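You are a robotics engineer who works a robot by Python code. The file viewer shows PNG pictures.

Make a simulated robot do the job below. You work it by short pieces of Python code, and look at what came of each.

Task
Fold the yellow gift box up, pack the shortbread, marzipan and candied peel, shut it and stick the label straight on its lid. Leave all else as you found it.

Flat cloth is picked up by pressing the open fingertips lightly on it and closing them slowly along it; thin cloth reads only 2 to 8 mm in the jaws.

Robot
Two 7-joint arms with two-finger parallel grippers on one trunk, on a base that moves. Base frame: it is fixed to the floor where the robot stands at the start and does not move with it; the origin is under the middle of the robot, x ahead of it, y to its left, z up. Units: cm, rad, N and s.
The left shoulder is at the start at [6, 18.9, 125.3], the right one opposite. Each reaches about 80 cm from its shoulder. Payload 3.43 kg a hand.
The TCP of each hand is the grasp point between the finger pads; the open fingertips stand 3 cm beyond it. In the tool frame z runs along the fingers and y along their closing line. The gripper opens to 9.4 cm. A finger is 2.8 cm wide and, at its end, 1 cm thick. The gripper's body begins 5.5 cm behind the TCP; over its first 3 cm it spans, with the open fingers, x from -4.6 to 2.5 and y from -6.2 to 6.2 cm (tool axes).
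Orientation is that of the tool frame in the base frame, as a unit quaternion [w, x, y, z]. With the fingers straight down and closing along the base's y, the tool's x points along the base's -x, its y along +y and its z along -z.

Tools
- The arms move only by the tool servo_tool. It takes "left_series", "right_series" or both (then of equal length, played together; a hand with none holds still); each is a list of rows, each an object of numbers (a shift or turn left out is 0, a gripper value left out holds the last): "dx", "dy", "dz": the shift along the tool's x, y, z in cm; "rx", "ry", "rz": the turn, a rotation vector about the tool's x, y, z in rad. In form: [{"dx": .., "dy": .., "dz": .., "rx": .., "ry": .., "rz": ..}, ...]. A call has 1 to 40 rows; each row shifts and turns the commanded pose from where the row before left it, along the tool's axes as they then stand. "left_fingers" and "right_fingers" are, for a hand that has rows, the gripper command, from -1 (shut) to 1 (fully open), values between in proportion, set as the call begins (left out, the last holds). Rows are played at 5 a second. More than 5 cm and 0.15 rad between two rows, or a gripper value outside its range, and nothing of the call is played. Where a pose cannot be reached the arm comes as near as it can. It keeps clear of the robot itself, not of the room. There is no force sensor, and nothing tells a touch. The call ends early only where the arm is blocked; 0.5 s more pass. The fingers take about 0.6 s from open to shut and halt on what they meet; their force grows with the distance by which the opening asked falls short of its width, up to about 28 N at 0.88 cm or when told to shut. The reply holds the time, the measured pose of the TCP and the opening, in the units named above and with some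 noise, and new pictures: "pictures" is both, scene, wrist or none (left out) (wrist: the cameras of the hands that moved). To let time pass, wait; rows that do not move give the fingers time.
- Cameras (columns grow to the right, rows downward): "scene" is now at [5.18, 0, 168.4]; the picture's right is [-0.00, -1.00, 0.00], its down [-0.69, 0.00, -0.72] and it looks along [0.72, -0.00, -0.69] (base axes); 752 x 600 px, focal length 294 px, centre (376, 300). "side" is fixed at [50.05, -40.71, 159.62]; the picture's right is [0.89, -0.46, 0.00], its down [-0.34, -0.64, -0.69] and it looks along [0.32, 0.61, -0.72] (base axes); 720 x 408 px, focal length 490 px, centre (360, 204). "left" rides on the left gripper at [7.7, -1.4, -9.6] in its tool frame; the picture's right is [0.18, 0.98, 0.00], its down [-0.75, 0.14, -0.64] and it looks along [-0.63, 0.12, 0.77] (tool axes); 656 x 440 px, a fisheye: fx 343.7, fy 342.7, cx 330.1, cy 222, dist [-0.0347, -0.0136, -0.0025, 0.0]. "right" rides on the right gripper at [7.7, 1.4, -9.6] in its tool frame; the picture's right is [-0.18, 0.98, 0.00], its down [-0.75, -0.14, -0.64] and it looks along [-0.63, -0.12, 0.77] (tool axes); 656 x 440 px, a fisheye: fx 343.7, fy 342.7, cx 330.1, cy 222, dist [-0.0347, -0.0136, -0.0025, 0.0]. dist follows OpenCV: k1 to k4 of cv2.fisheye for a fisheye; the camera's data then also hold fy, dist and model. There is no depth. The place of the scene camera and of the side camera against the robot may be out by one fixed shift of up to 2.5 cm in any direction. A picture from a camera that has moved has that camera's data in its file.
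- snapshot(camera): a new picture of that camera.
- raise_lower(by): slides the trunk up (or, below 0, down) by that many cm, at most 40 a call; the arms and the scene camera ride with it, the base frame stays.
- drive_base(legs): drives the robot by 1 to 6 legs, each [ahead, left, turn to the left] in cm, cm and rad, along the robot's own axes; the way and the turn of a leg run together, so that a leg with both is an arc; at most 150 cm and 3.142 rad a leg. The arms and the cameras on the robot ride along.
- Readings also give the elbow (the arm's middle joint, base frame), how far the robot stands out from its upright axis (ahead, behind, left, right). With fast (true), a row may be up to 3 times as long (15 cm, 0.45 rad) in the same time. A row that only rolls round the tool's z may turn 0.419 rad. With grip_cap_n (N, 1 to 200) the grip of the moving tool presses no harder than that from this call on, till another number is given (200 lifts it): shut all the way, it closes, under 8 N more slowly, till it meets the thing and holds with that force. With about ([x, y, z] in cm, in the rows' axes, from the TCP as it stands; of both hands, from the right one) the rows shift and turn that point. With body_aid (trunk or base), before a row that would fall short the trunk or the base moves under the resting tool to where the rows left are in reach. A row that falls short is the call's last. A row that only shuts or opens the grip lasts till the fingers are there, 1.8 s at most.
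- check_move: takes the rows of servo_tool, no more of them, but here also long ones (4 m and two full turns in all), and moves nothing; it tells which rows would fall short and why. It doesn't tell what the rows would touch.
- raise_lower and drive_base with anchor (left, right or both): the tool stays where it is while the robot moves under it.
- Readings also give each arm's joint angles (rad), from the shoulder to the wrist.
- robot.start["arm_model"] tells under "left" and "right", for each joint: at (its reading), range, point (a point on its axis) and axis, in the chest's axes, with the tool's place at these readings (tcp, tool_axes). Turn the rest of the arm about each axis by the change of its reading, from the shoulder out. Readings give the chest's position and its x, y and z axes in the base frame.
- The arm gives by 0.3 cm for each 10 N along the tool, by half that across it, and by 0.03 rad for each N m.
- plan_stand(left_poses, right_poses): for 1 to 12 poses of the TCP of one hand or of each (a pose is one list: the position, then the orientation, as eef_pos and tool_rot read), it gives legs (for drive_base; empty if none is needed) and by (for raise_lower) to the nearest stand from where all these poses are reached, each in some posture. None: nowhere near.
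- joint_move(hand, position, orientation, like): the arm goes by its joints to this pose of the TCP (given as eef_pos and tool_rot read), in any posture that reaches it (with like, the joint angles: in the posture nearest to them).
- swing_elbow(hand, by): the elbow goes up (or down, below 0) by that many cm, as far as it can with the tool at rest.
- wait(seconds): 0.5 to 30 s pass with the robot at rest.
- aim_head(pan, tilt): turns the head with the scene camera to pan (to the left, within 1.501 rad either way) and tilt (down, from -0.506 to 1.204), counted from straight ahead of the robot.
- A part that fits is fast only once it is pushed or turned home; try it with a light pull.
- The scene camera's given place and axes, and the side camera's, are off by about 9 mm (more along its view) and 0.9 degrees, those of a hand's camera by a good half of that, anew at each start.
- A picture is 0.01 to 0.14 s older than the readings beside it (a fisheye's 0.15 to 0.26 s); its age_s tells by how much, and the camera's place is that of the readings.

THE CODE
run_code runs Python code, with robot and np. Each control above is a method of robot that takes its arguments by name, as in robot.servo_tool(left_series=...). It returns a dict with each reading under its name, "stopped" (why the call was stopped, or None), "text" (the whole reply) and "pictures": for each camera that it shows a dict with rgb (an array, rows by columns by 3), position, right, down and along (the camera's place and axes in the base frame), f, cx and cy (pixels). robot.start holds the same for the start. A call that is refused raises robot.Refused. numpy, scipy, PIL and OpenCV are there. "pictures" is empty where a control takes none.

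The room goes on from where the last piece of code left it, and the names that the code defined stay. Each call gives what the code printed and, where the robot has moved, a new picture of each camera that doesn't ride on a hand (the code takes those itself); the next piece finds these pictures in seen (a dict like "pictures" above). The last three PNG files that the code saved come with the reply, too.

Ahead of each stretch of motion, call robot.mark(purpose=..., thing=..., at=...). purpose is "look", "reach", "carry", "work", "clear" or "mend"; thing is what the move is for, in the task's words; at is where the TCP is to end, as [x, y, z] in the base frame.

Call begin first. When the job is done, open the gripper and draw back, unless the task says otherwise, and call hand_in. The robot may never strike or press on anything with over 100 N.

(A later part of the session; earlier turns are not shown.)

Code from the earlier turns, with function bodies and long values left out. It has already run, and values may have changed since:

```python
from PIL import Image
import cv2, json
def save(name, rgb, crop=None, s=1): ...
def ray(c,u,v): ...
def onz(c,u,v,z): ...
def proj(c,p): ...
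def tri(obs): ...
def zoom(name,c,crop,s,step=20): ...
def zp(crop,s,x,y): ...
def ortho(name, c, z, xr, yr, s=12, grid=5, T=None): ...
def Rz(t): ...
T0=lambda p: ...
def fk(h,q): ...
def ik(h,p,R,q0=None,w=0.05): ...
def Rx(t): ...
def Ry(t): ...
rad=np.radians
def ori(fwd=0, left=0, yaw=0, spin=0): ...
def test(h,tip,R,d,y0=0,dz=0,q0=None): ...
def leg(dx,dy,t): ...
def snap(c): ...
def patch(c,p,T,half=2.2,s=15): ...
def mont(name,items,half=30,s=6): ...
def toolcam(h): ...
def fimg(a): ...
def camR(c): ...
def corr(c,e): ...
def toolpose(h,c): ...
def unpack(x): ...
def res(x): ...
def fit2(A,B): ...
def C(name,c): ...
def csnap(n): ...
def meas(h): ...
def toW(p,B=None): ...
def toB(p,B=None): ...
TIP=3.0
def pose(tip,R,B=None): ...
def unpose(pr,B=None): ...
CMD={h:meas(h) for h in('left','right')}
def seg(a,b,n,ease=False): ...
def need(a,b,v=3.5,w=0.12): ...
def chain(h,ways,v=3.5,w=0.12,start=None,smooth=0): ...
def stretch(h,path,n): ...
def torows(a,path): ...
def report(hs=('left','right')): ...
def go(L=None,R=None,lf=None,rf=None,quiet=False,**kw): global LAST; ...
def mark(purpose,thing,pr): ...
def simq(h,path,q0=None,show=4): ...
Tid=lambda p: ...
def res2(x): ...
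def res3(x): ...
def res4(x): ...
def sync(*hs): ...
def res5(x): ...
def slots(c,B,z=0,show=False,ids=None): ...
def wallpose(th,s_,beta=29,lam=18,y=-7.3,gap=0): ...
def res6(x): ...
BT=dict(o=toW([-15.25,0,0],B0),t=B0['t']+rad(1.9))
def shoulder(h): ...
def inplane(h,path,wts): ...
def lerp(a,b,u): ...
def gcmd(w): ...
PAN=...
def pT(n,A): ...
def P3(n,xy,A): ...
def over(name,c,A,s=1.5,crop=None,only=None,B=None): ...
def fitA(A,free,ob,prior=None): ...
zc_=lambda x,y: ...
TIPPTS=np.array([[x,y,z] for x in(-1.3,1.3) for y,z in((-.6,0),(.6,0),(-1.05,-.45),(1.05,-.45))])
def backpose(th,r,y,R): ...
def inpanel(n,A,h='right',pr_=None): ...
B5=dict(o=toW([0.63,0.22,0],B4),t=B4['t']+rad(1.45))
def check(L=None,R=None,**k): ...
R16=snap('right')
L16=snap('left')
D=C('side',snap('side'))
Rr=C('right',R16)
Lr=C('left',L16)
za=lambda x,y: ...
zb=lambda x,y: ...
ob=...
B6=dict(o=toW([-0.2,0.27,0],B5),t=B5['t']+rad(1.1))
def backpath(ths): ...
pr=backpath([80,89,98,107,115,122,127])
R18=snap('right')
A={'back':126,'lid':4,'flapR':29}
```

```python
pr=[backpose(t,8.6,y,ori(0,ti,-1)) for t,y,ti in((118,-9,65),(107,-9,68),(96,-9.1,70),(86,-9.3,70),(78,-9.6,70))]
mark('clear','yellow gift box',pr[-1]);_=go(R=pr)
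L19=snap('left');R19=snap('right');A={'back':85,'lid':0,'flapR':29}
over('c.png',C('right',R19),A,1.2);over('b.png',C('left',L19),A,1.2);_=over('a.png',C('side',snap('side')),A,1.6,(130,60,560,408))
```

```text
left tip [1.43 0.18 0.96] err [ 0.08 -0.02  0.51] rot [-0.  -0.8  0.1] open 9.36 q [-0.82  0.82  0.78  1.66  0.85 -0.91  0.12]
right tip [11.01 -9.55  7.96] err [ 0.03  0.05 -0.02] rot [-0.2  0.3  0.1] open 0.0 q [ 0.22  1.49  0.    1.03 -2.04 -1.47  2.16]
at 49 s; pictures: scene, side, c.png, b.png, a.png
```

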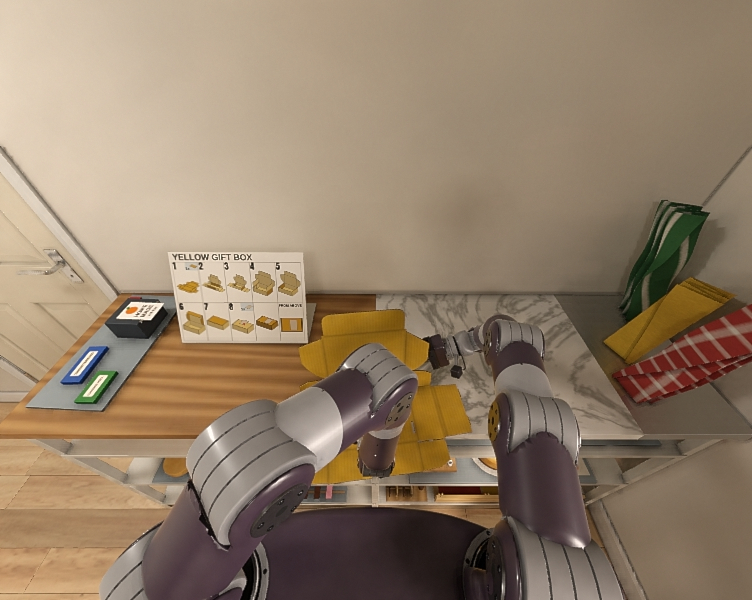

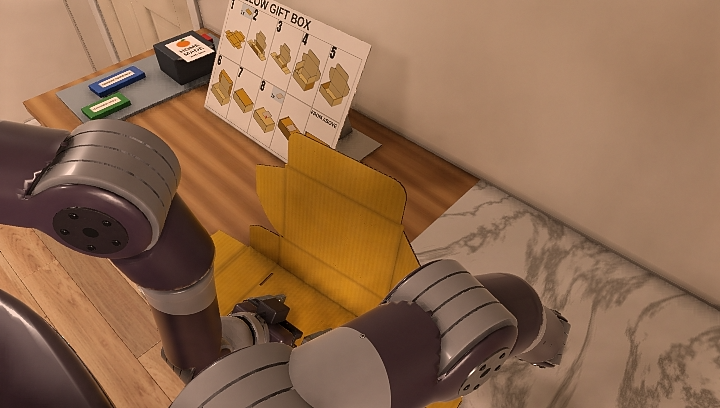

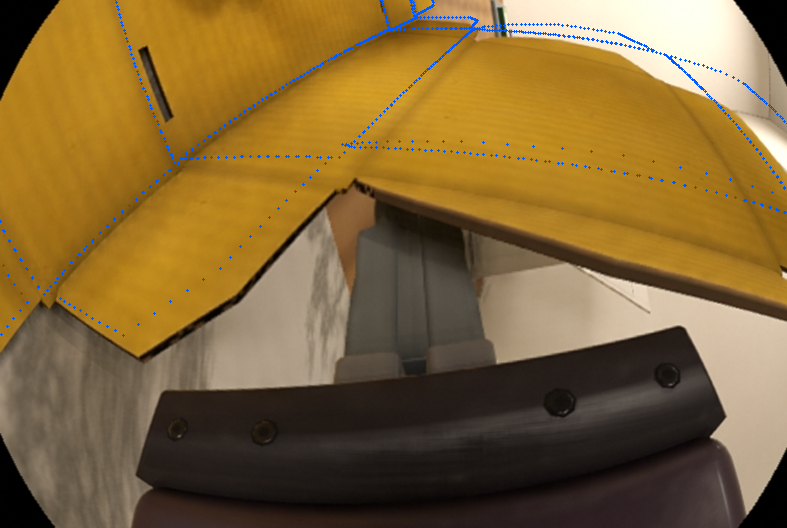

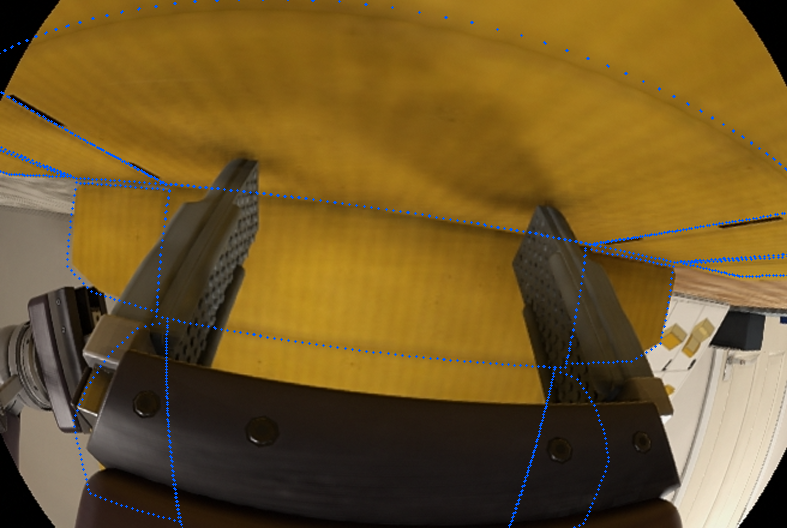

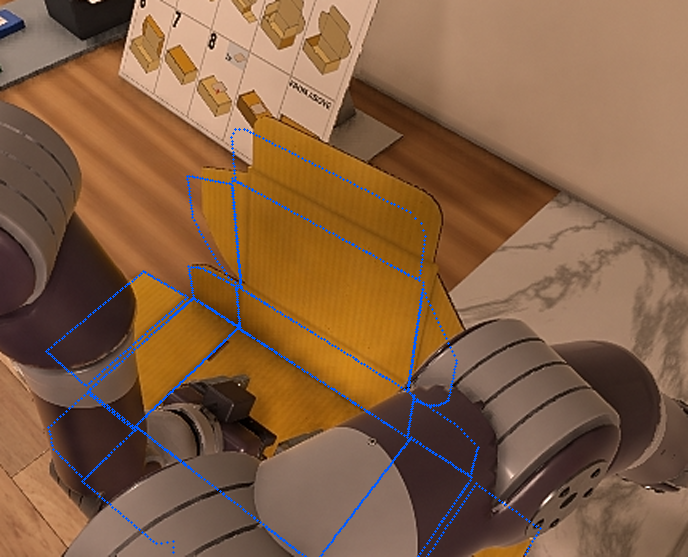

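```python
D=C('side',snap('side'));Rr=C('right',R19);Lr=C('left',L19)
za=lambda x,y:zp((130,60),1.6,x,y)
ob=[(D,'flapL',(26.6,16.8),za(203,167)),(D,'lid',(29.4,10.6),za(250,169)),(D,'lid',(29.4,-10.6),za(437,266)),(D,'ebL',(12.9,18.55),za(194,264)),
(Rr,'ebR',(12.9,-18.55),zb(142,357)),(Rr,'ebR',(14.1,-16.2),zb(236,297)),(Rr,'lid',(14.7,-10.65),zb(357,180)),(Rr,'lid',(29.4,-10.4),zb(779,267)),(Rr,'base',(4,-11.08),zb(157,85)),(Rr,'outR',(7.7,-18.7),zb(49,307))]
A=fitA({'back':79,'lid':1,'flapR':29},['x','y','yaw','back','lid','flapR'],ob)
print(inpanel('lid',A))
zoom('a.png',R19,(270,120,450,260),6,10)
```

```text
{'x': 0.54, 'y': 0.05, 'yaw': -0.37, 'back': 81.02, 'lid': -0.72, 'flapR': 29.0} res [ 0. -1. -0. -1.  0.  2.  1. -2.  1.  1. -0.  1. -0. -4.  0.  0. -1.  0.
  2. -2.]
[[ 16.1  -9.5  -1.6]
 [ 14.9  -9.9  -0.5]
 [ 16.8  -9.2  -0.2]
 [ 15.4  -9.9  -3. ]
 [ 17.2  -9.2  -2.7]
 [ 18.6 -11.2  -2.5]]
at 49 s; pictures: a.png
```

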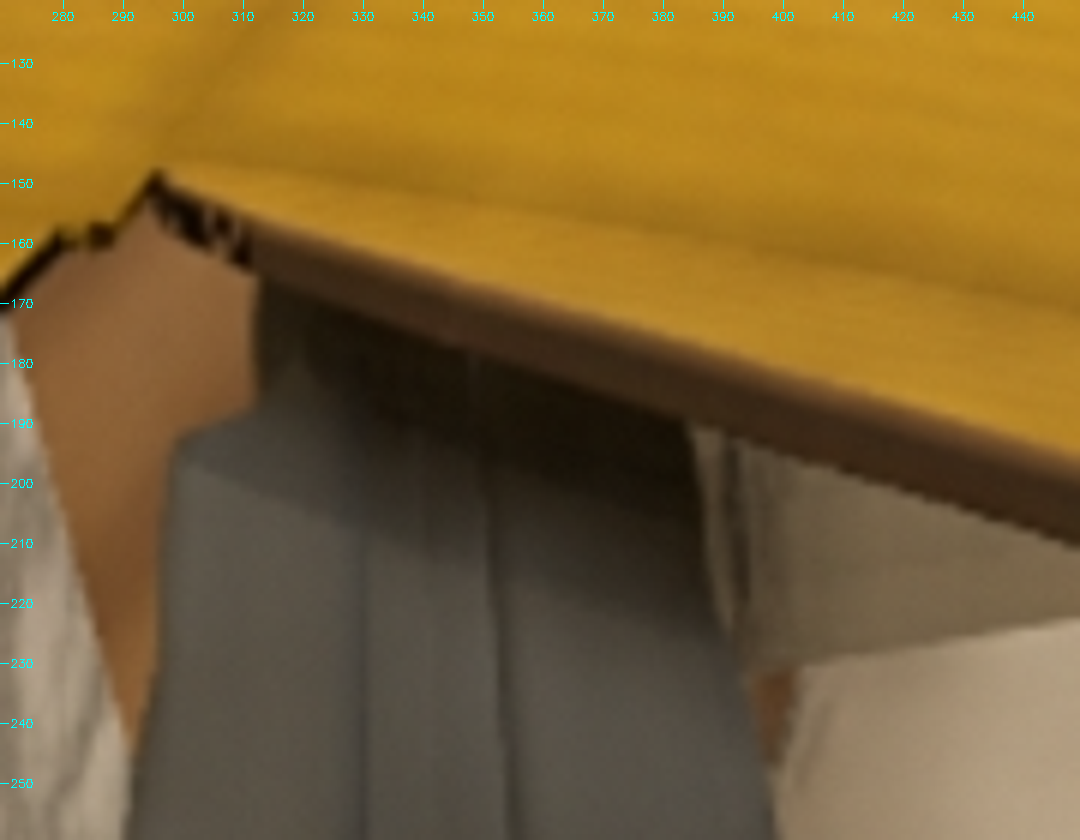

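```python
B7=dict(o=toW([0.3,0.03,0],B6),t=B6['t']+rad(-0.2));BOX=B7
from matplotlib.path import Path as MP
```

```text
Traceback (most recent call last):
  File "code57", line 2, in <module>
    from matplotlib.path import Path as MP
ModuleNotFoundError: No module named 'matplotlib'
at 49 s; pictures: none, as the robot has not moved
```

```python
SAMP={}
for n,(_,_,poly) in PAN.items():
    poly=np.array(poly,np.float32);lo=poly.min(0);hi=poly.max(0)
    g_=[(x,y) for x in np.arange(lo[0],hi[0],.5) for y in np.arange(lo[1],hi[1],.5) if cv2.pointPolygonTest(poly,(float(x),float(y)),False)>0]
    pp2=np.vstack([poly,poly[:1]]);e=np.concatenate([np.linspace(pp2[i],pp2[i+1],2+int(np.linalg.norm(pp2[i+1]-pp2[i])/.3)) for i in range(len(poly))])
    SAMP[n]=np.vstack([np.array(g_).reshape(-1,2),e])
def parts(h,w):
    cy=1.4 if h=='right' else -1.4;o={}
    for sg,nm in((1,'+'),(-1,'-')):
        for k,(z0,z1,t,xw) in dict(tip=(0.7,2.9,1.0,1.32),mid=(-4,0.7,1.65,1.4),root=(-5.5,-4,2.1,1.6)).items():
            o[k+nm]=(np.array([0,sg*(w/2+t/2),(z0+z1)/2]),np.array([xw,t/2,(z1-z0)/2]))
    o['body']=(np.array([-1.05,0,-7]),np.array([3.55,max(5.5,w/2+1.5),1.5]));o['house']=(np.array([0,0,-10.7]),np.array([3.2,5.5,2.3]))
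    o['wrist']=(np.array([0,0,-18.5]),np.array([4.3,4.3,5.5]));o['cam']=(np.array([8.3,cy,-10.5]),np.array([2.2,2.1,2.2]));o['brk']=(np.array([6,cy/2,-13.5]),np.array([2.5,1,1.5]))
    return o
def sdb(q,c,hs):
    d=abs(q-c)-hs;return np.linalg.norm(np.maximum(d,0),axis=-1)+np.minimum(d.max(-1),0)
def clear(h,pr_,A,w=0,lim=0.5,skip=()):
    t,R=unpose(pr_);p=t-TIP*R[:,2];out=[]
    for n in PAN:
        if n in skip: continue
        q=(P3(n,SAMP[n],A)-p)@R
        for k,(c,hs) in parts(h,w).items():
            d=sdb(q,c,hs).min()
            if d<lim: out.append('%s/%s %.1f'%(k,n,d))
    return out
def hands(pl_,pr_,wl=0,wr=0):
    G=np.array([[a,b,c] for a in(-1,0,1) for b in(-1,-.5,0,.5,1) for c in(-1,0,1)]);best=(99,)
    for k,(c,hs) in parts('left',wl).items():
        q=((c+G*hs)@pl_[1].T+pl_[0]-pr_[0])@pr_[1]
        for k2,(c2,hs2) in parts('right',wr).items(): best=min(best,(round(float(sdb(q,c2,hs2).min()),1),k,k2))
    return best
def push(n,xy,A,R,gap=0.15,side=-1,pts_=None):
    Rp,tp=pT(n,A);nin=Rp[:,2]*(-side);sup=((TIPPTS if pts_ is None else pts_)@R.T@nin).max()
    return pose(P3(n,xy,A)-(sup+gap)*nin,R)
A0={'back':78,'flapR':29}
def earback(sg,phis,A0,yaw_end=-28):
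    n='ebR' if sg<0 else 'ebL';out=[]
    for ph in phis:
        A=dict(A0);A[n]=ph;A['back']=A0['back']+np.interp(ph,[0,25,60,90,135],[0,9,6,0,-7])
        R=ori(0,-sg*58,-sg*np.interp(ph,[0,50,135],[6,0,yaw_end]))
        out.append((push(n,(11.2,sg*np.interp(ph,[0,60,135],[15.3,15.9,16.0])),A,R),A))
    return out
eb=earback(-1,[-6,5,17,30,43,56,69,82,95,107,118,127,133],A0)
for p_,A in eb: print(A['ebR'],unpose(p_)[0].round(1),clear('right',p_,A),hands(CMD['left'],p_,9.4,0))
pr=chain('right',[pose((11.6,-13.5,6.5),ori(0,65,3))+(2,),eb[0][0]+(2,)])
for p_ in pr: print(clear('right',p_,A0))
_=check(R=pr+[e[0] for e in eb])
```

```text
-6 [ 10.4 -15.1   2.9] ['tip+/ebR -0.0', 'mid+/ebR -0.3', 'tip-/ebR 0.2', 'mid-/ebR -0.1'] (12.0, 'tip-', 'tip+')
5 [  9.5 -15.5   3.2] ['tip+/ebR 0.2', 'mid+/ebR 0.0', 'tip-/ebR 0.4', 'mid-/ebR 0.5'] (11.8, 'tip-', 'tip+')
17 [  8.2 -15.7   3.4] ['tip+/ebR 0.1', 'mid+/ebR 0.4', 'tip-/ebR 0.4'] (11.4, 'mid-', 'tip+')
30 [  6.9 -15.7   3.5] ['tip+/ebR 0.1', 'tip-/ebR 0.5'] (10.7, 'mid-', 'tip+')
43 [  5.8 -15.4   3.6] ['tip+/ebR 0.2'] (10.0, 'mid-', 'tip+')
56 [  4.9 -14.8   3.7] ['tip+/ebR 0.1'] (9.0, 'mid-', 'tip+')
69 [  4.2 -13.9   4. ] ['tip+/ebR 0.1'] (7.9, 'mid-', 'tip+')
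82 [  3.9 -12.8   4.2] ['tip+/ebR 0.1'] (6.8, 'mid-', 'tip+')
95 [  3.8 -11.6   4.4] ['tip+/ebR 0.1'] (5.7, 'mid-', 'tip+')
107 [  4.1 -10.4   4.5] ['tip+/ebR 0.1'] (4.9, 'mid-', 'tip+')
118 [ 4.4 -9.5  4.5] ['tip+/ebR 0.1'] (4.4, 'mid-', 'tip-')
127 [ 4.8 -9.   4.5] ['tip+/ebR 0.1'] (4.2, 'mid-', 'tip-')
133 [ 5.1 -8.6  4.5] ['tip+/ebR 0.1'] (4.1, 'tip-', 'tip-')
[]
[]
[]
['tip+/ebR 0.5', 'mid+/ebR 0.3']
every row is in reach
at 49 s; pictures: scene, side
```

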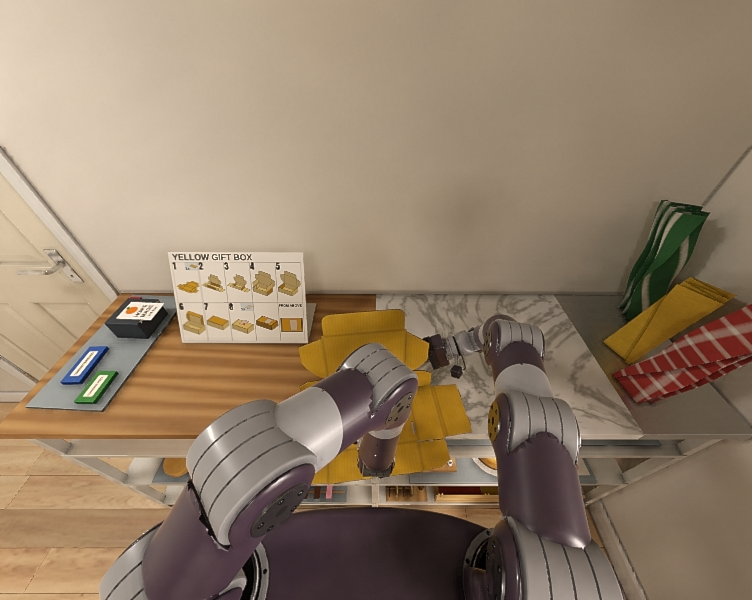

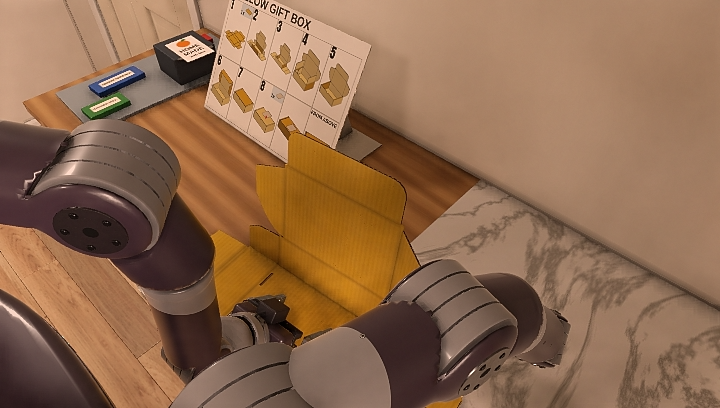

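```python
p0=pose((11.3,-15.0,3.1),ori(0,58,6))
pr=chain('right',[pose((12.0,-13.0,6.5),ori(0,65,3))+(2,),p0+(2,)])
mark('reach','yellow gift box',pr[-1]);_=go(R=pr)
R20=snap('right');A={'back':76,'flapR':29}
over('c.png',C('right',R20),A,1.2);_=over('a.png',C('side',snap('side')),A,1.6,(130,60,560,408))
```

```text
left tip [1.12 0.12 0.96] err [ 0.07 -0.05  0.51] rot [-0.  -0.8  0.1] open 9.36 q [-0.82  0.82  0.78  1.66  0.84 -0.91  0.12]
right tip [ 11.36 -14.96   2.97] err [ 0.06  0.04 -0.13] rot [ 0.3  0.1 -0.2] open 0.0 q [ 0.26  1.74 -0.13  0.65 -2.29 -1.53  2.32]
at 51 s; pictures: scene, side, c.png, a.png
```

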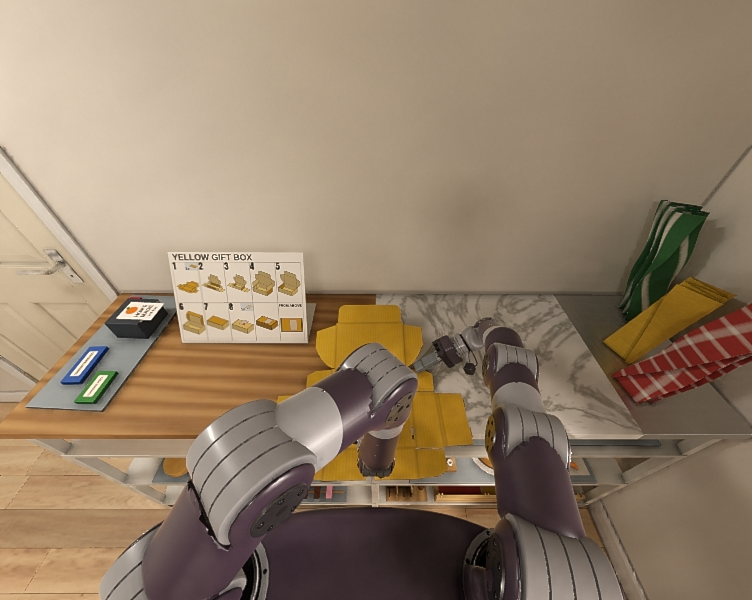

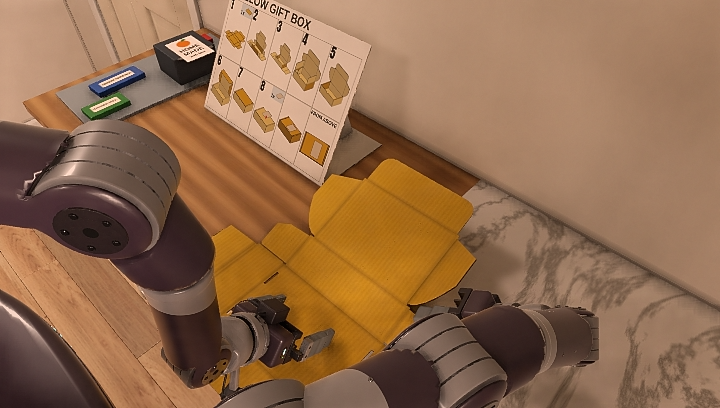

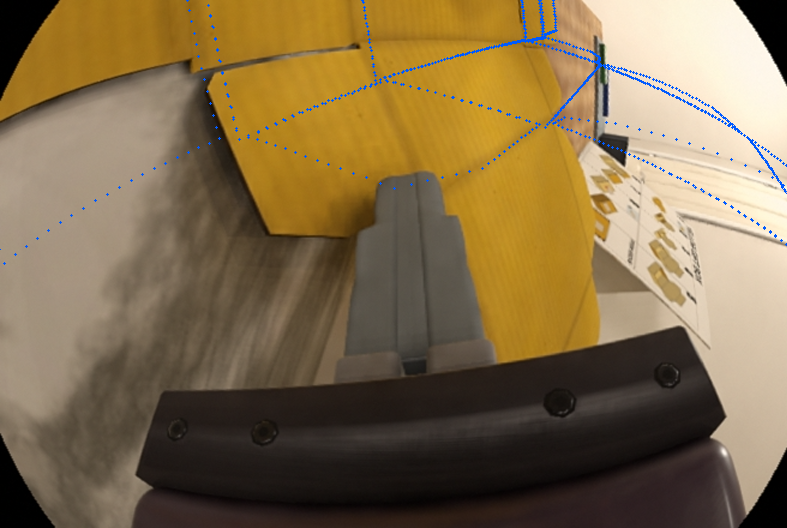

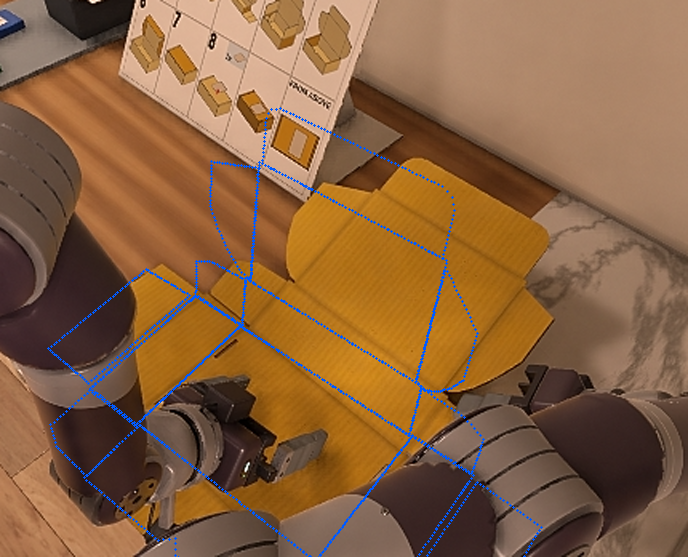

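```python
D=C('side',snap('side'));Rr=C('right',R20);L20=snap('left');Lr=C('left',L20)
ob=[(D,'flapL',(26.6,16.8),za(322,184)),(D,'lid',(29.4,10.6),za(382,188)),(D,'lid',(29.4,-10.6),za(526,287)),(D,'ebL',(12.9,18.55),za(238,261)),(D,'flapR',(26.6,-16.8),za(553,320)),(D,'inL',(7.1,26.35),za(163,264)),(D,'base',(4,11.08),za(226,349)),(D,'lid',(14.65,10.6),za(294,281)),
(Rr,'ebR',(12.9,-18.55),zb(269,234)),(Rr,'base',(7.75,-11.4),zb(358,46)),(Rr,'outR',(7.7,-18.7),zb(192,71))]
A=fitA({'back':15,'flapR':29,'yaw':-4},['x','y','yaw','back','lid','flapR','ebR'],ob)
print(inpanel('ebR',A),clear('right',meas('right'),A,lim=1))
over('b.png',Lr,A,1.2);_=over('c.png',Rr,A,1.5)
```

```text
{'x': -0.73, 'y': -0.28, 'yaw': -5.5, 'back': 24.33, 'lid': -6.97, 'flapR': 31.27, 'ebR': -2.36} res [ 2. -0. -3.  2.  2. -2. -0. -0.  2. -1.  0.  0.  1.  1.  1.  2.  1.  3.
  0. -1.  1. -3.]
[[ 14.2 -13.4   0.5]
 [ 12.8 -14.2   0.3]
 [ 13.3 -13.1   1.9]
 [ 15.1 -13.8  -0.8]
 [ 15.6 -12.7   0.8]
 [ 16.6 -14.2   2.3]] ['tip+/ebR 0.5', 'tip-/ebR -0.2', 'mid-/ebR 0.4', 'tip+/flapR 0.4']
at 51 s; pictures: b.png, c.png
```

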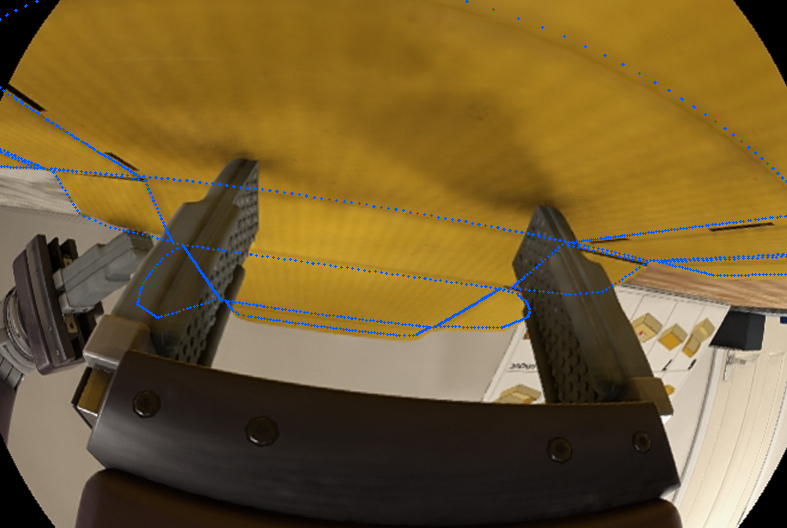

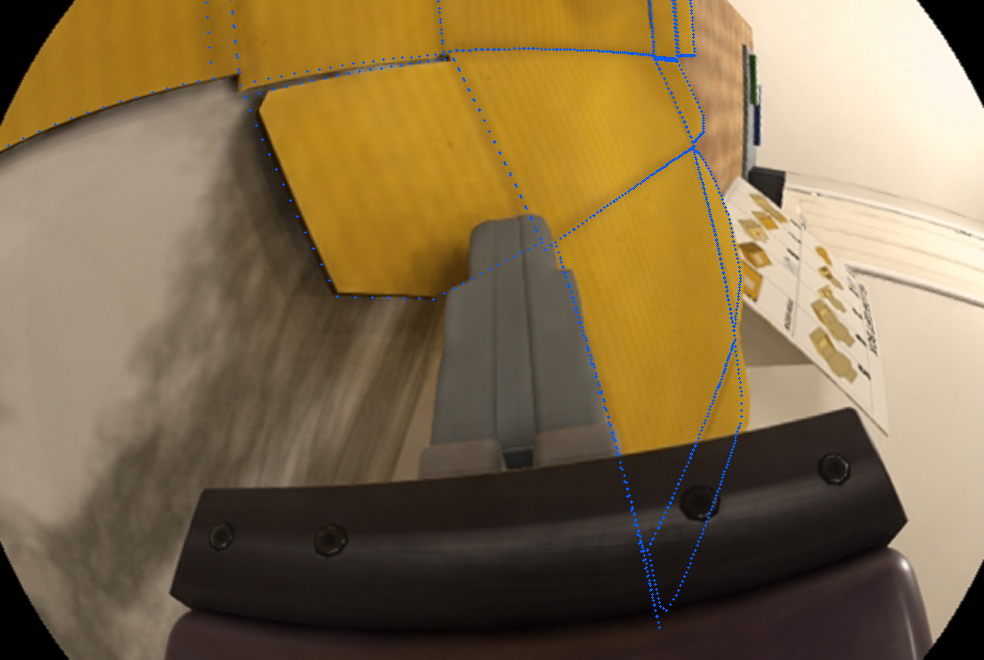

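```python
B8=dict(o=toW([-0.73,-0.28,0],B7),t=B7['t']+rad(-5.5));BOX=B8
t0,R0_=unpose(CMD['right']);print(t0)
pr=chain('right',[pose(t0+[-0.3,-1.6,1.2],R0_)+(2,),pose(t0+[-0.3,-4.0,2.0],ori(0,60,3))+(3,),pose((14,-20.5,4.6),ori(0,64,-10))+(3,)])
if 'every row' in check(R=pr):
    mark('mend','yellow gift box',pr[-1]);_=go(R=pr)
    R21=snap('right');L21=snap('left');A={'back':45,'flapR':29}
    over('c.png',C('right',R21),A,1.2);_=over('a.png',C('side',snap('side')),A,1.6,(130,60,560,408))
```

```text
[ 13.38546574 -13.49920764   3.1       ]
every row is in reach
left tip [1.82 0.59 0.96] err [ 0.09 -0.03  0.51] rot [ 0.1 -0.8  0.1] open 9.36 q [-0.82  0.82  0.78  1.66  0.84 -0.91  0.12]
right tip [ 13.93 -20.36   4.36] err [-0.07  0.14 -0.24] rot [-0.  -0.  -0.2] open 0.0 q [ 0.45  1.53  0.01  0.96 -2.08 -1.37  2.19]
at 53 s; pictures: scene, side, c.png, a.png
```

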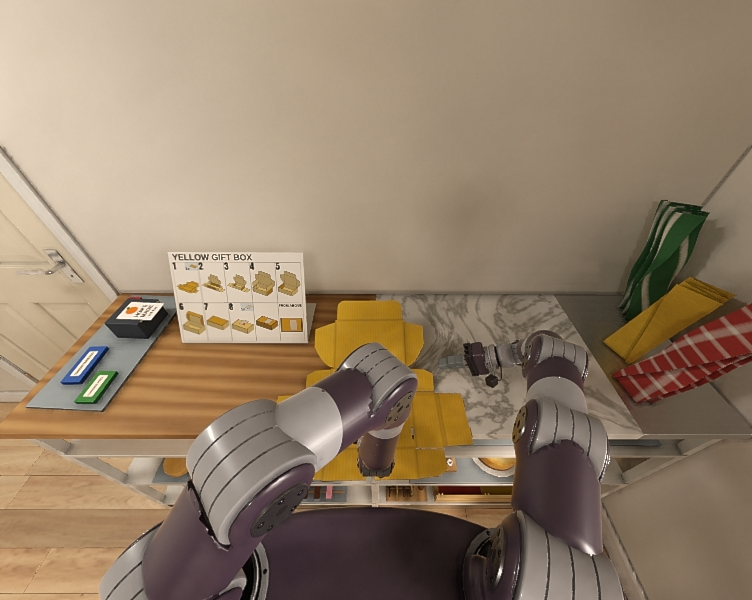

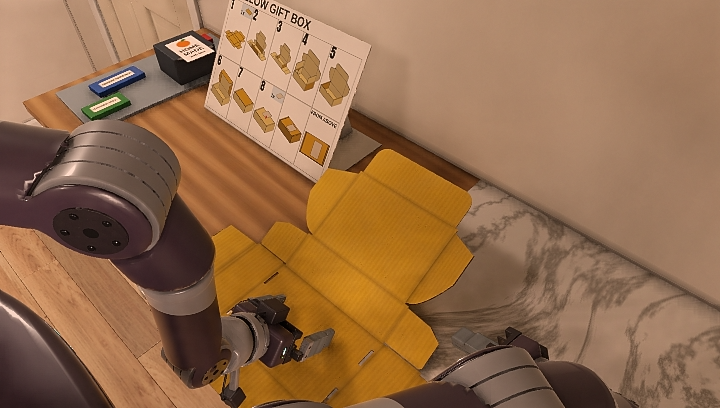

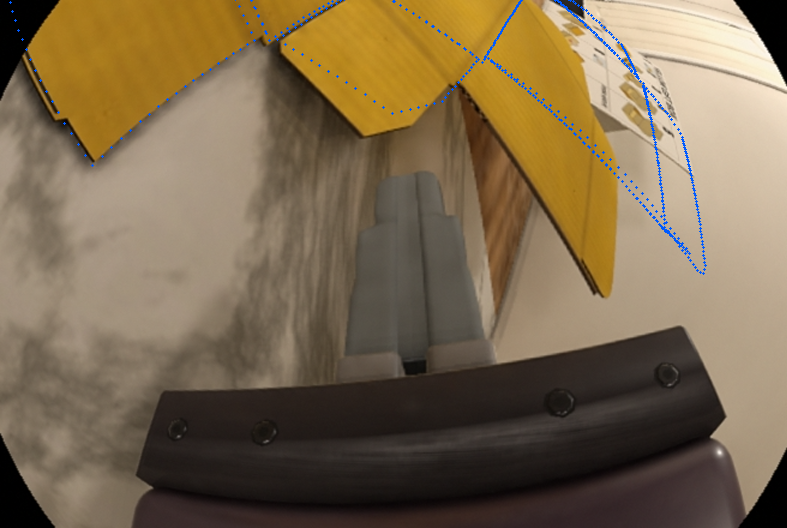

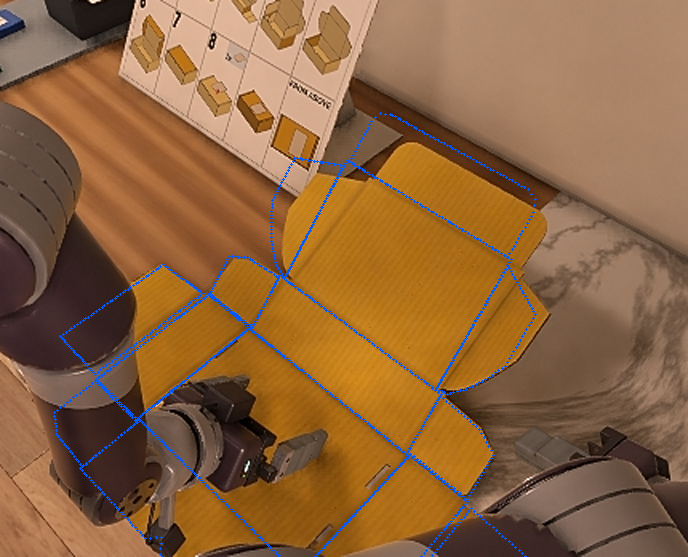

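```python
D=C('side',snap('side'));Rr=C('right',R21);Lr=C('left',L21)
ob=[(D,'flapL',(26.6,16.8),za(318,174)),(D,'lid',(29.4,10.6),za(372,179)),(D,'lid',(29.4,-10.6),za(523,273)),(D,'ebL',(12.9,18.55),za(236,257)),(D,'flapR',(26.6,-16.8),za(550,314)),(D,'inL',(7.1,26.35),za(163,264)),(D,'base',(4,11.08),za(226,349)),(D,'base',(4,-11.08),za(378,477)),(D,'ebR',(12.9,-18.55),za(492,455)),
(Rr,'ebR',(12.9,-18.55),zb(362,135)),(Rr,'lid',(14.7,-10.65),zb(458,84)),(Rr,'outR',(7.7,-18.7),zb(265,43)),(Rr,'inR',(7.1,-26.35),zb(94,161))]
A=fitA({'back':30,'lid':-7,'flapR':31},['x','y','yaw','back','lid','flapR','ebR'],ob)
def rebase(A):
    global BOX
    BOX=dict(o=toW([A.get('x',0),A.get('y',0),0]),t=BOX['t']+rad(A.get('yaw',0)))
    print('box in T',toB(BOX['o'],BT).round(2),round(np.degrees(BOX['t']-BT['t']),1))
    return {k:v for k,v in A.items() if k not in('x','y','yaw')}
A=rebase(A);B9=BOX
O=ori(0,68,-10)
pr=chain('right',[pose((17.6,-16,3.1),ori(0,66,-10))+(2,),pose((18,-9.4,3.0),O)+(3,)])
for p_ in pr: print(unpose(p_)[0].round(1),clear('right',p_,A))
def backpath(ths):
    return [backpose(t,np.interp(t,[30,45,90,128],[10.8,10.4,9.4,8.6]),np.interp(t,[30,60,100],[-9.4,-9.2,-8.8]),ori(0,np.interp(t,[28,48,80,120],[69,78,78,64]),np.interp(t,[28,70],[-10,-1]))) for t in ths]
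pr2=backpath([32,39,47,56,66,76,86,96,106,115,122,128,131])
print(clear('left',meas('left'),{'back':131,'lid':2,'flapR':30},9.4,1.5,('base',)))
_=check(R=pr+pr2)
```

```text
{'x': -0.0, 'y': 0.11, 'yaw': -0.13, 'back': 26.7, 'lid': 0.96, 'flapR': 32.5, 'ebR': -2.05} res [ 0. -0. -0. -0.  2. -0.  1.  1.  0. -0.  0.  0.  1.  1.  1.  1.  3.  0.
  1.  2. -1. -3.  5. -4. -0.  0.]
box in T [4.16 0.16 0.  ] 0.9
[ 15.8 -18.3   3.8] []
[ 17.6 -16.    3.1] []
[ 17.7 -13.8   3.1] []
[ 17.9 -11.6   3. ] ['mid+/flapR 0.3']
[18.  -9.4  3. ] ['tip+/lid -0.1', 'mid+/lid 0.4', 'tip+/flapR -0.2', 'mid+/flapR -0.4', 'root+/flapR 0.0', 'body/flapR 0.3']
['cam/front 0.9', 'body/lid -0.4', 'house/lid 1.1', 'wrist/lid 0.5', 'wrist/tuck 0.6']
every row is in reach
at 53 s; pictures: scene, side
```

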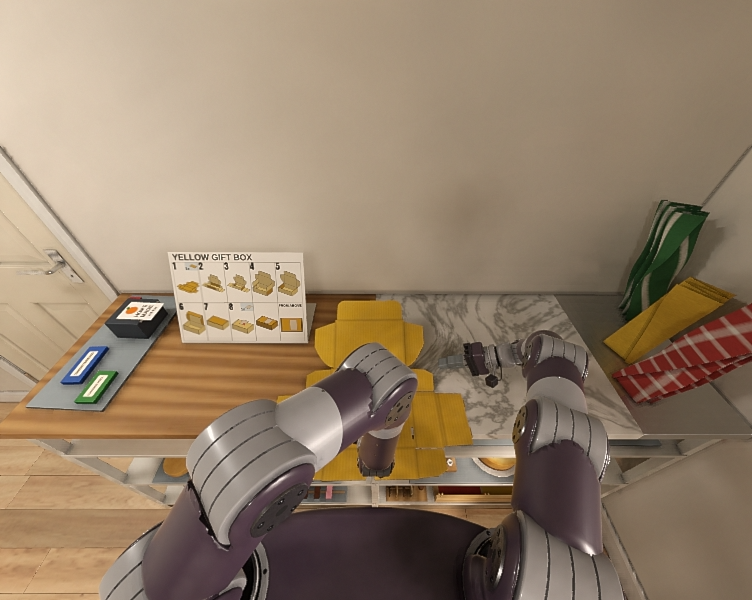

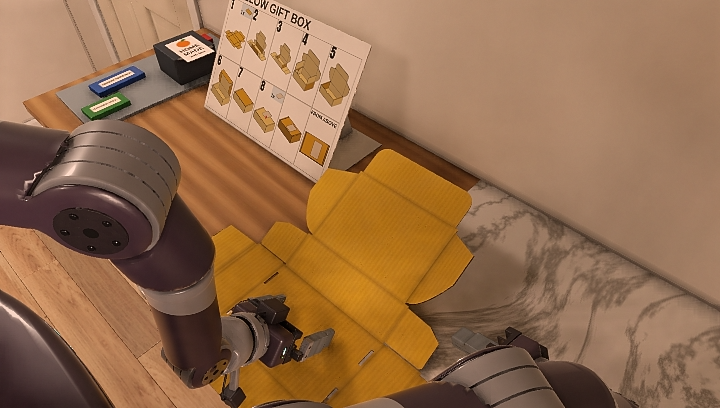

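```python
pr=chain('right',[pose((17.8,-16,3.1),ori(0,66,-10))+(2,),pose((18.3,-9.6,3.0),O)+(3,)])
pr2=backpath([32,39,47,56,66,76,86,96,106,115,122,127,129])
mark('mend','yellow gift box',pr2[-1]);_=go(R=pr+pr2)
R22=snap('right');A={'back':128,'lid':2,'flapR':30};a1=over(None,C('right',R22),A,1)
LAST=robot.wait(seconds=4)
pr=backpath([122,113,103,93,84,76,69,62])
mark('clear','yellow gift box',pr[-1]);_=go(R=pr)
R23=snap('right');A={'back':63,'flapR':30}
Image.fromarray(np.hstack([a1,over(None,C('right',R23),A,1)])).save('c.png');_=over('a.png',C('side',snap('side')),A,1.6,(130,60,560,408))
```

```text
left tip [1.84 0.49 0.95] err [ 0.11 -0.03  0.5 ] rot [ 0.1 -0.8  0.1] open 9.36 q [-0.82  0.82  0.78  1.66  0.85 -0.91  0.12]
right tip [ 3.35 -8.8   7.38] err [-0.09 -0.   -0.22] rot [-0.1 -0.  -0.4] open 0.0 q [ 0.28  1.1   0.3   1.53 -1.94 -1.18  1.79]
left tip [1.8  0.5  0.96] err [ 0.07 -0.02  0.51] rot [ 0.1 -0.8  0.1] open 9.36 q [-0.82  0.82  0.78  1.66  0.84 -0.91  0.12]
right tip [13.78 -9.05  7.79] err [-0.11  0.13 -0.11] rot [0.2 0.2 0.1] open 0.0 q [ 0.27  1.55  0.06  0.94 -1.88 -1.53  2.14]
at 63 s; pictures: scene, side, c.png, a.png
```

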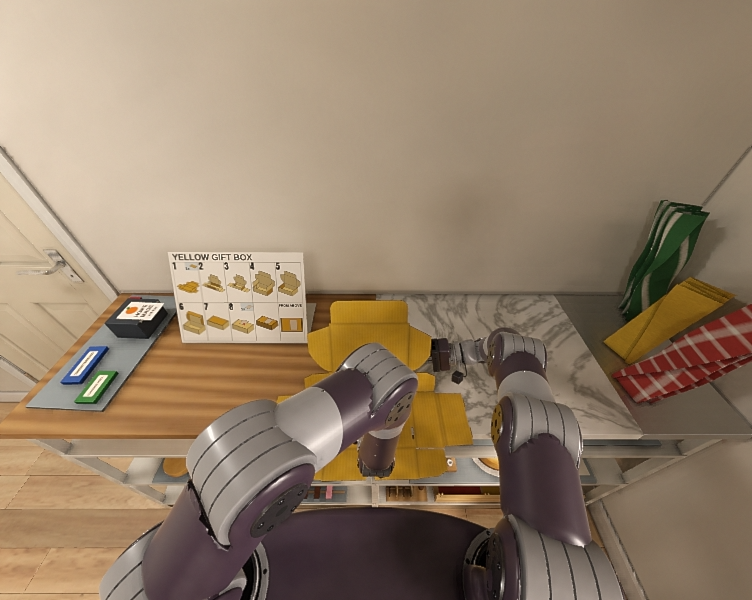

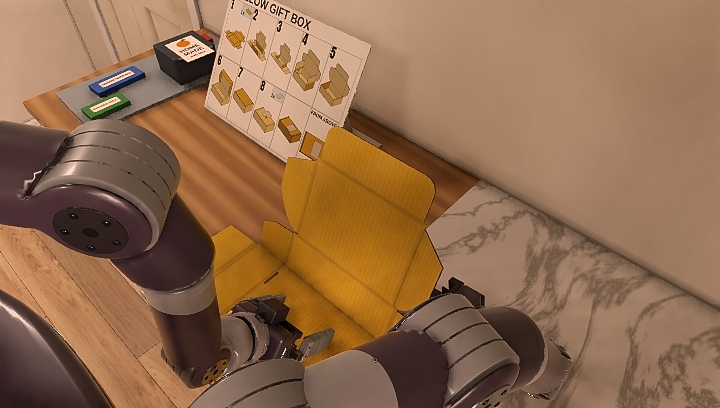

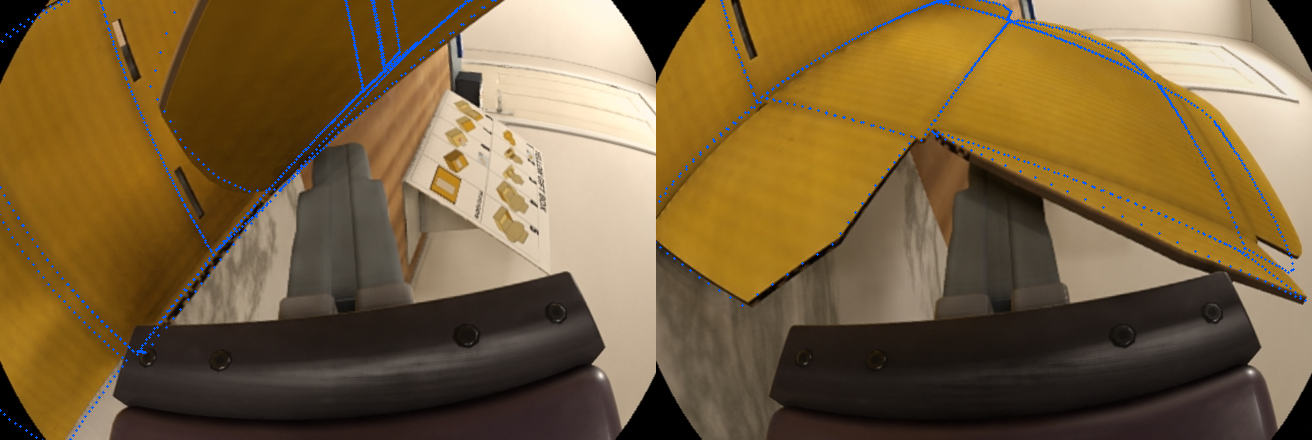

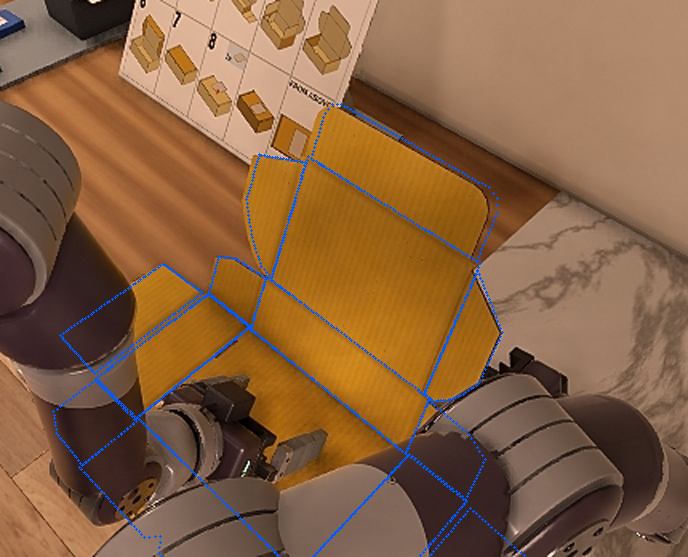

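```python
pr=backpath([56,50,44,38,32,27])
mark('clear','yellow gift box',pr[-1]);_=go(R=pr)
R24=snap('right');A={'back':40,'flapR':30}
over('c.png',C('right',R24),A,1.2);_=over('a.png',C('side',snap('side')),A,1.6,(130,60,560,408))
```

```text
left tip [1.8  0.5  0.96] err [ 0.07 -0.02  0.51] rot [ 0.1 -0.8  0.1] open 9.36 q [-0.82  0.82  0.78  1.66  0.85 -0.91  0.12]
right tip [18.08 -9.26  3.22] err [ 0.07  0.14 -0.05] rot [0.  0.  0.1] open 0.0 q [ 0.23  1.66  0.01  0.81 -1.86 -1.34  2.26]
at 64 s; pictures: scene, side, c.png, a.png
```

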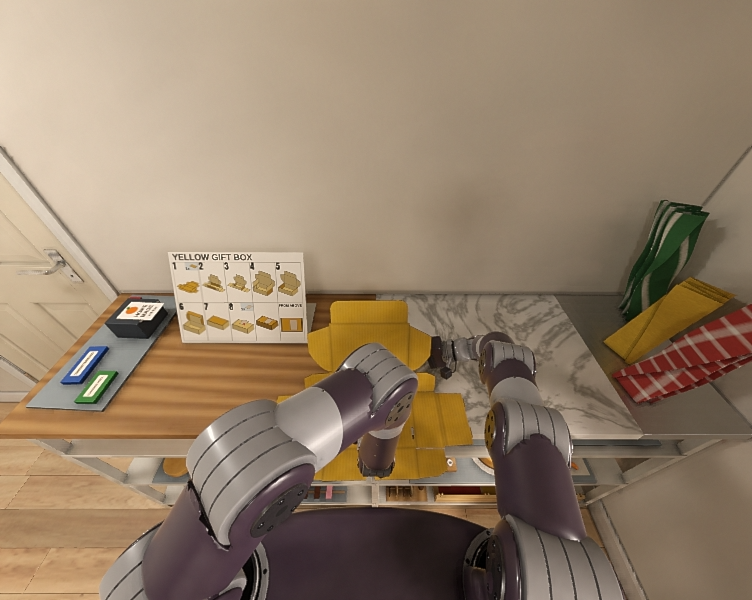

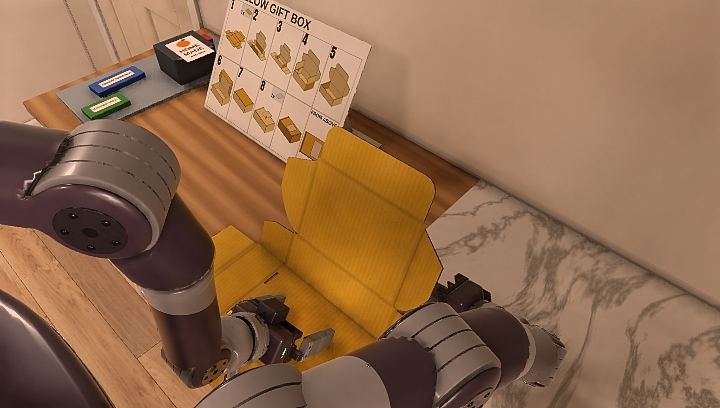

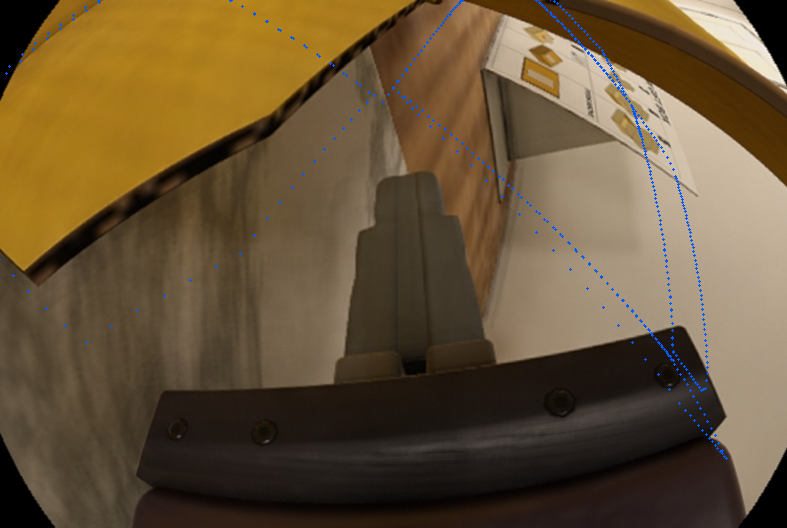

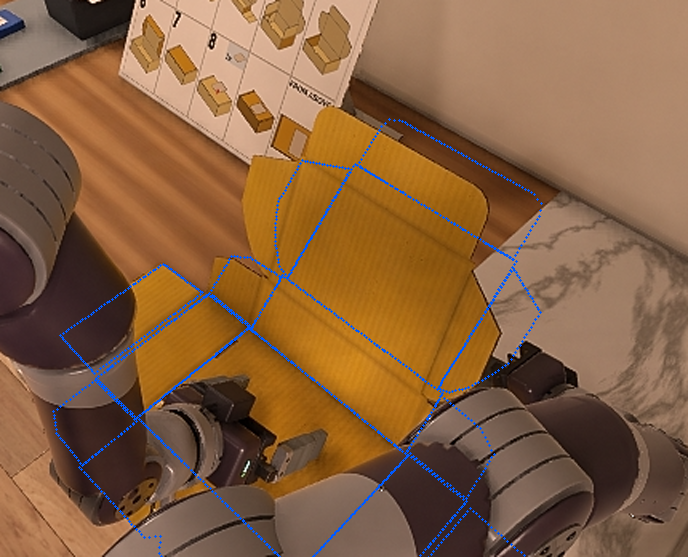

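```python
A0={'back':64,'flapR':30}
OHL=ori(25,0,-50)
pl=chain('left',[pose((1.6,0.6,2.6),ori(46,0,-3))+(2,),pose((0.5,12,3.5),ori(35,0,-25)),pose((2.3,22.0,2.0),OHL),pose((2.3,22.0,0.8),OHL)+(1,),pose((2.38,21.9,0.02),OHL)+(3,)])
for p_ in pl[:-3]:
    c_=clear('left',p_,A0,8.2,0.8)
    if c_: print('L',unpose(p_)[0].round(1),c_)
def back2(th):
    A=dict(A0,back=th,lid=1)
    R=ori(np.interp(th,[95,130,150,172],[0,-16,-12,0]),np.interp(th,[80,100,135,172],[76,70,42,25]),0)
    return push('lid',(np.interp(th,[64,100,130],[16.8,15.8,15.0]),np.interp(th,[100,125,150],[-8.8,-6,-3.5])),A,R),A
seq=[back2(t) for t in(58,66,76,86,95,103,111,118,125,132,139,146,153,160,166,171)]
for p_,A in seq: print(A['back'],unpose(p_)[0].round(1),[c for c in clear('right',p_,A) if not c.startswith('tip')],[c for c in clear('left',pl[-1],A,8.2,1.0) if 'tip' not in c],hands(pl[-1],p_,8.2)[0])
pr=chain('right',[backpose(45,10,-9.2,ori(0,76,-5))+(2,),seq[0][0]+(2,)])+[s_[0] for s_ in seq[1:]]
print(max(np.linalg.norm([r_['rx'],r_['ry'],r_['rz']]) for r_ in torows(CMD['right'],pr)))
simq('left',pl,show=20);simq('right',pr,show=6);_=check(L=pl);_=check(R=pr)
```

```text
L [1.7 0.6 1.5] ['tip-/base 0.8']
L [ 2.3 22.   0.8] ['tip-/topL 0.6', 'tip+/inL 0.5', 'tip-/inL 0.5']
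58 [14.  -8.8  6.7] ['mid+/lid 0.0', 'mid+/flapR -0.1', 'body/flapR -0.2'] [] 30.2
66 [12.9 -8.8  7.5] ['mid+/lid 0.1', 'mid+/flapR -0.0', 'mid-/flapR 0.5', 'body/flapR -0.2'] [] 29.6
76 [11.3 -8.8  8.1] ['mid+/lid 0.1', 'mid-/lid 0.5', 'body/ebR -0.0', 'mid+/flapR -0.0', 'mid-/flapR 0.4', 'body/flapR 0.5'] [] 28.9
86 [ 9.7 -8.8  8.3] ['mid+/lid 0.0', 'mid-/lid 0.4', 'body/ebR 0.2', 'mid+/flapR 0.0', 'mid-/flapR 0.3'] [] 28.3
95 [ 8.4 -8.8  8.3] ['mid+/lid 0.3', 'mid-/lid 0.4', 'mid+/flapR 0.3', 'mid-/flapR 0.4'] [] 27.8
103 [ 7.3 -8.5  8.2] ['mid-/lid 0.4', 'mid-/flapR 0.4'] [] 27.1
111 [ 6.3 -7.6  7.8] ['mid-/lid 0.3', 'mid-/flapR 0.3', 'cam/flapR 0.4'] [] 25.9
118 [ 5.3 -6.8  7.4] ['mid-/lid 0.4'] [] 24.9
125 [ 4.4 -6.   6.8] [] [] 23.9
132 [ 3.5 -5.3  6.2] [] [] 23.0
139 [ 2.7 -4.6  5.5] [] [] 22.2
146 [ 2.  -3.9  4.8] [] [] 21.5
153 [ 1.4 -3.5  3.9] [] [] 20.9
160 [ 0.9 -3.5  3.1] [] [] 20.7
166 [ 0.6 -3.5  2.3] [] [] 20.5
171 [ 0.4 -3.5  1.6] [] [] 20.1
0.12863536422165273
13 [ 0.34  0.84  0.47  1.82 -1.2  -0.44  0.01] 0.0 0.0 dq 0.01 wrist [ 36.  29. -16.]
5 [ 0.26  1.46  0.11  1.06 -1.94 -1.5   2.07] 0.0 0.0 dq 0.11 wrist [ 52. -32. -23.]
11 [ 0.12  1.09  0.21  1.48 -2.13 -1.06  2.28] 0.0 0.0 dq 0.10 wrist [ 49. -24. -15.]
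17 [-0.12  0.87  0.39  1.69 -1.92 -0.52  2.08] 0.0 0.0 dq 0.11 wrist [ 42. -15. -14.]
18 [-0.15  0.83  0.46  1.69 -1.81 -0.45  1.97] 0.0 0.0 dq 0.12 wrist [ 41. -14. -14.]
every row is in reach
every row is in reach
at 64 s; pictures: scene, side
```

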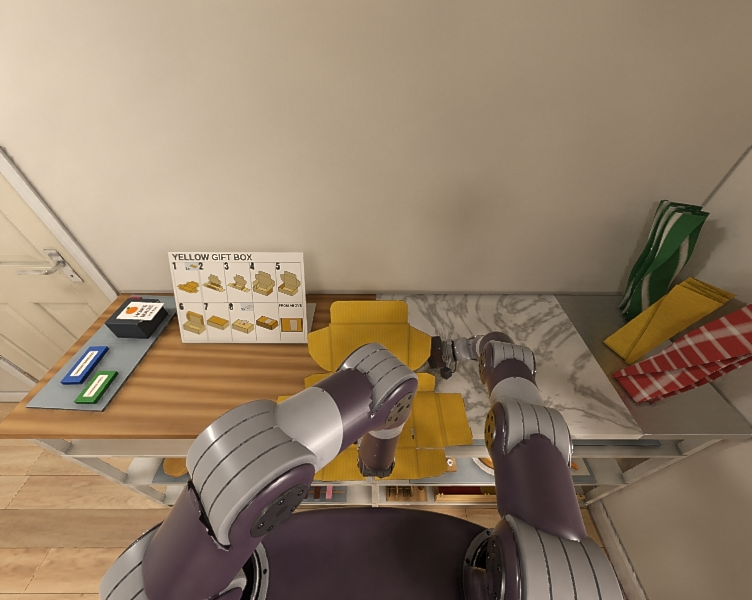

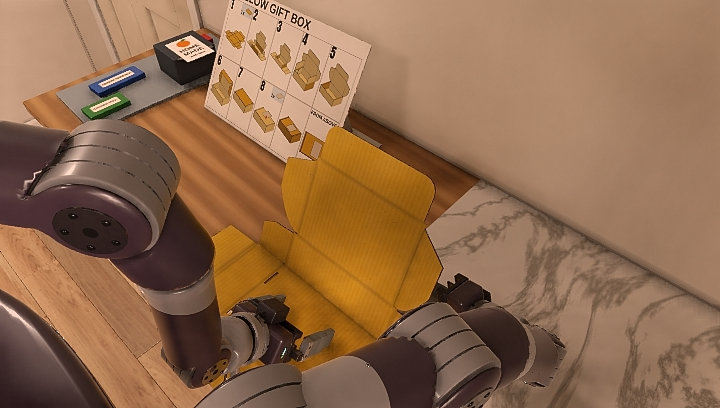

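```python
def back2(th):
    A=dict(A0,back=th,lid=1)
    R=ori(np.interp(th,[95,130,150,172],[0,-16,-12,0]),np.interp(th,[80,100,135,172],[77,70,42,25]),0)
    return push('lid',(np.interp(th,[64,100,130],[17.4,16.0,15.0]),np.interp(th,[95,125,150],[-9.3,-6,-3.5])),A,R),A
seq=[back2(t) for t in(58,66,76,86,95,103,111,118,125,132,139,146,153,160,166,170)]
pr=chain('right',[backpose(45,10.3,-9.3,ori(0,76,-5))+(3,),seq[0][0]+(2,)])
pr=[CMD['right']]*(len(pl)-len(pr))+pr
mark('reach','yellow gift box',pl[-1]);_=go(pl,pr,lf=gcmd(8.2))
L25=snap('left');over('b.png',C('left',L25),dict(A0),1.2);_=over('a.png',C('side',snap('side')),A0,1.6,(130,60,560,408))
```

```text
left tip [ 2.37 22.31  0.45] err [-0.01  0.41  0.43] rot [-0.2 -0.3 -0. ] open 8.16 q [ 0.35  0.81  0.5   1.81 -1.23 -0.44  0.03]
right tip [14.39 -9.25  7.14] err [ 0.05  0.05 -0.09] rot [-0.2 -0.  -0.3] open 0.0 q [ 0.26  1.62  0.02  0.84 -1.93 -1.56  2.21]
at 68 s; pictures: scene, side, b.png, a.png
```

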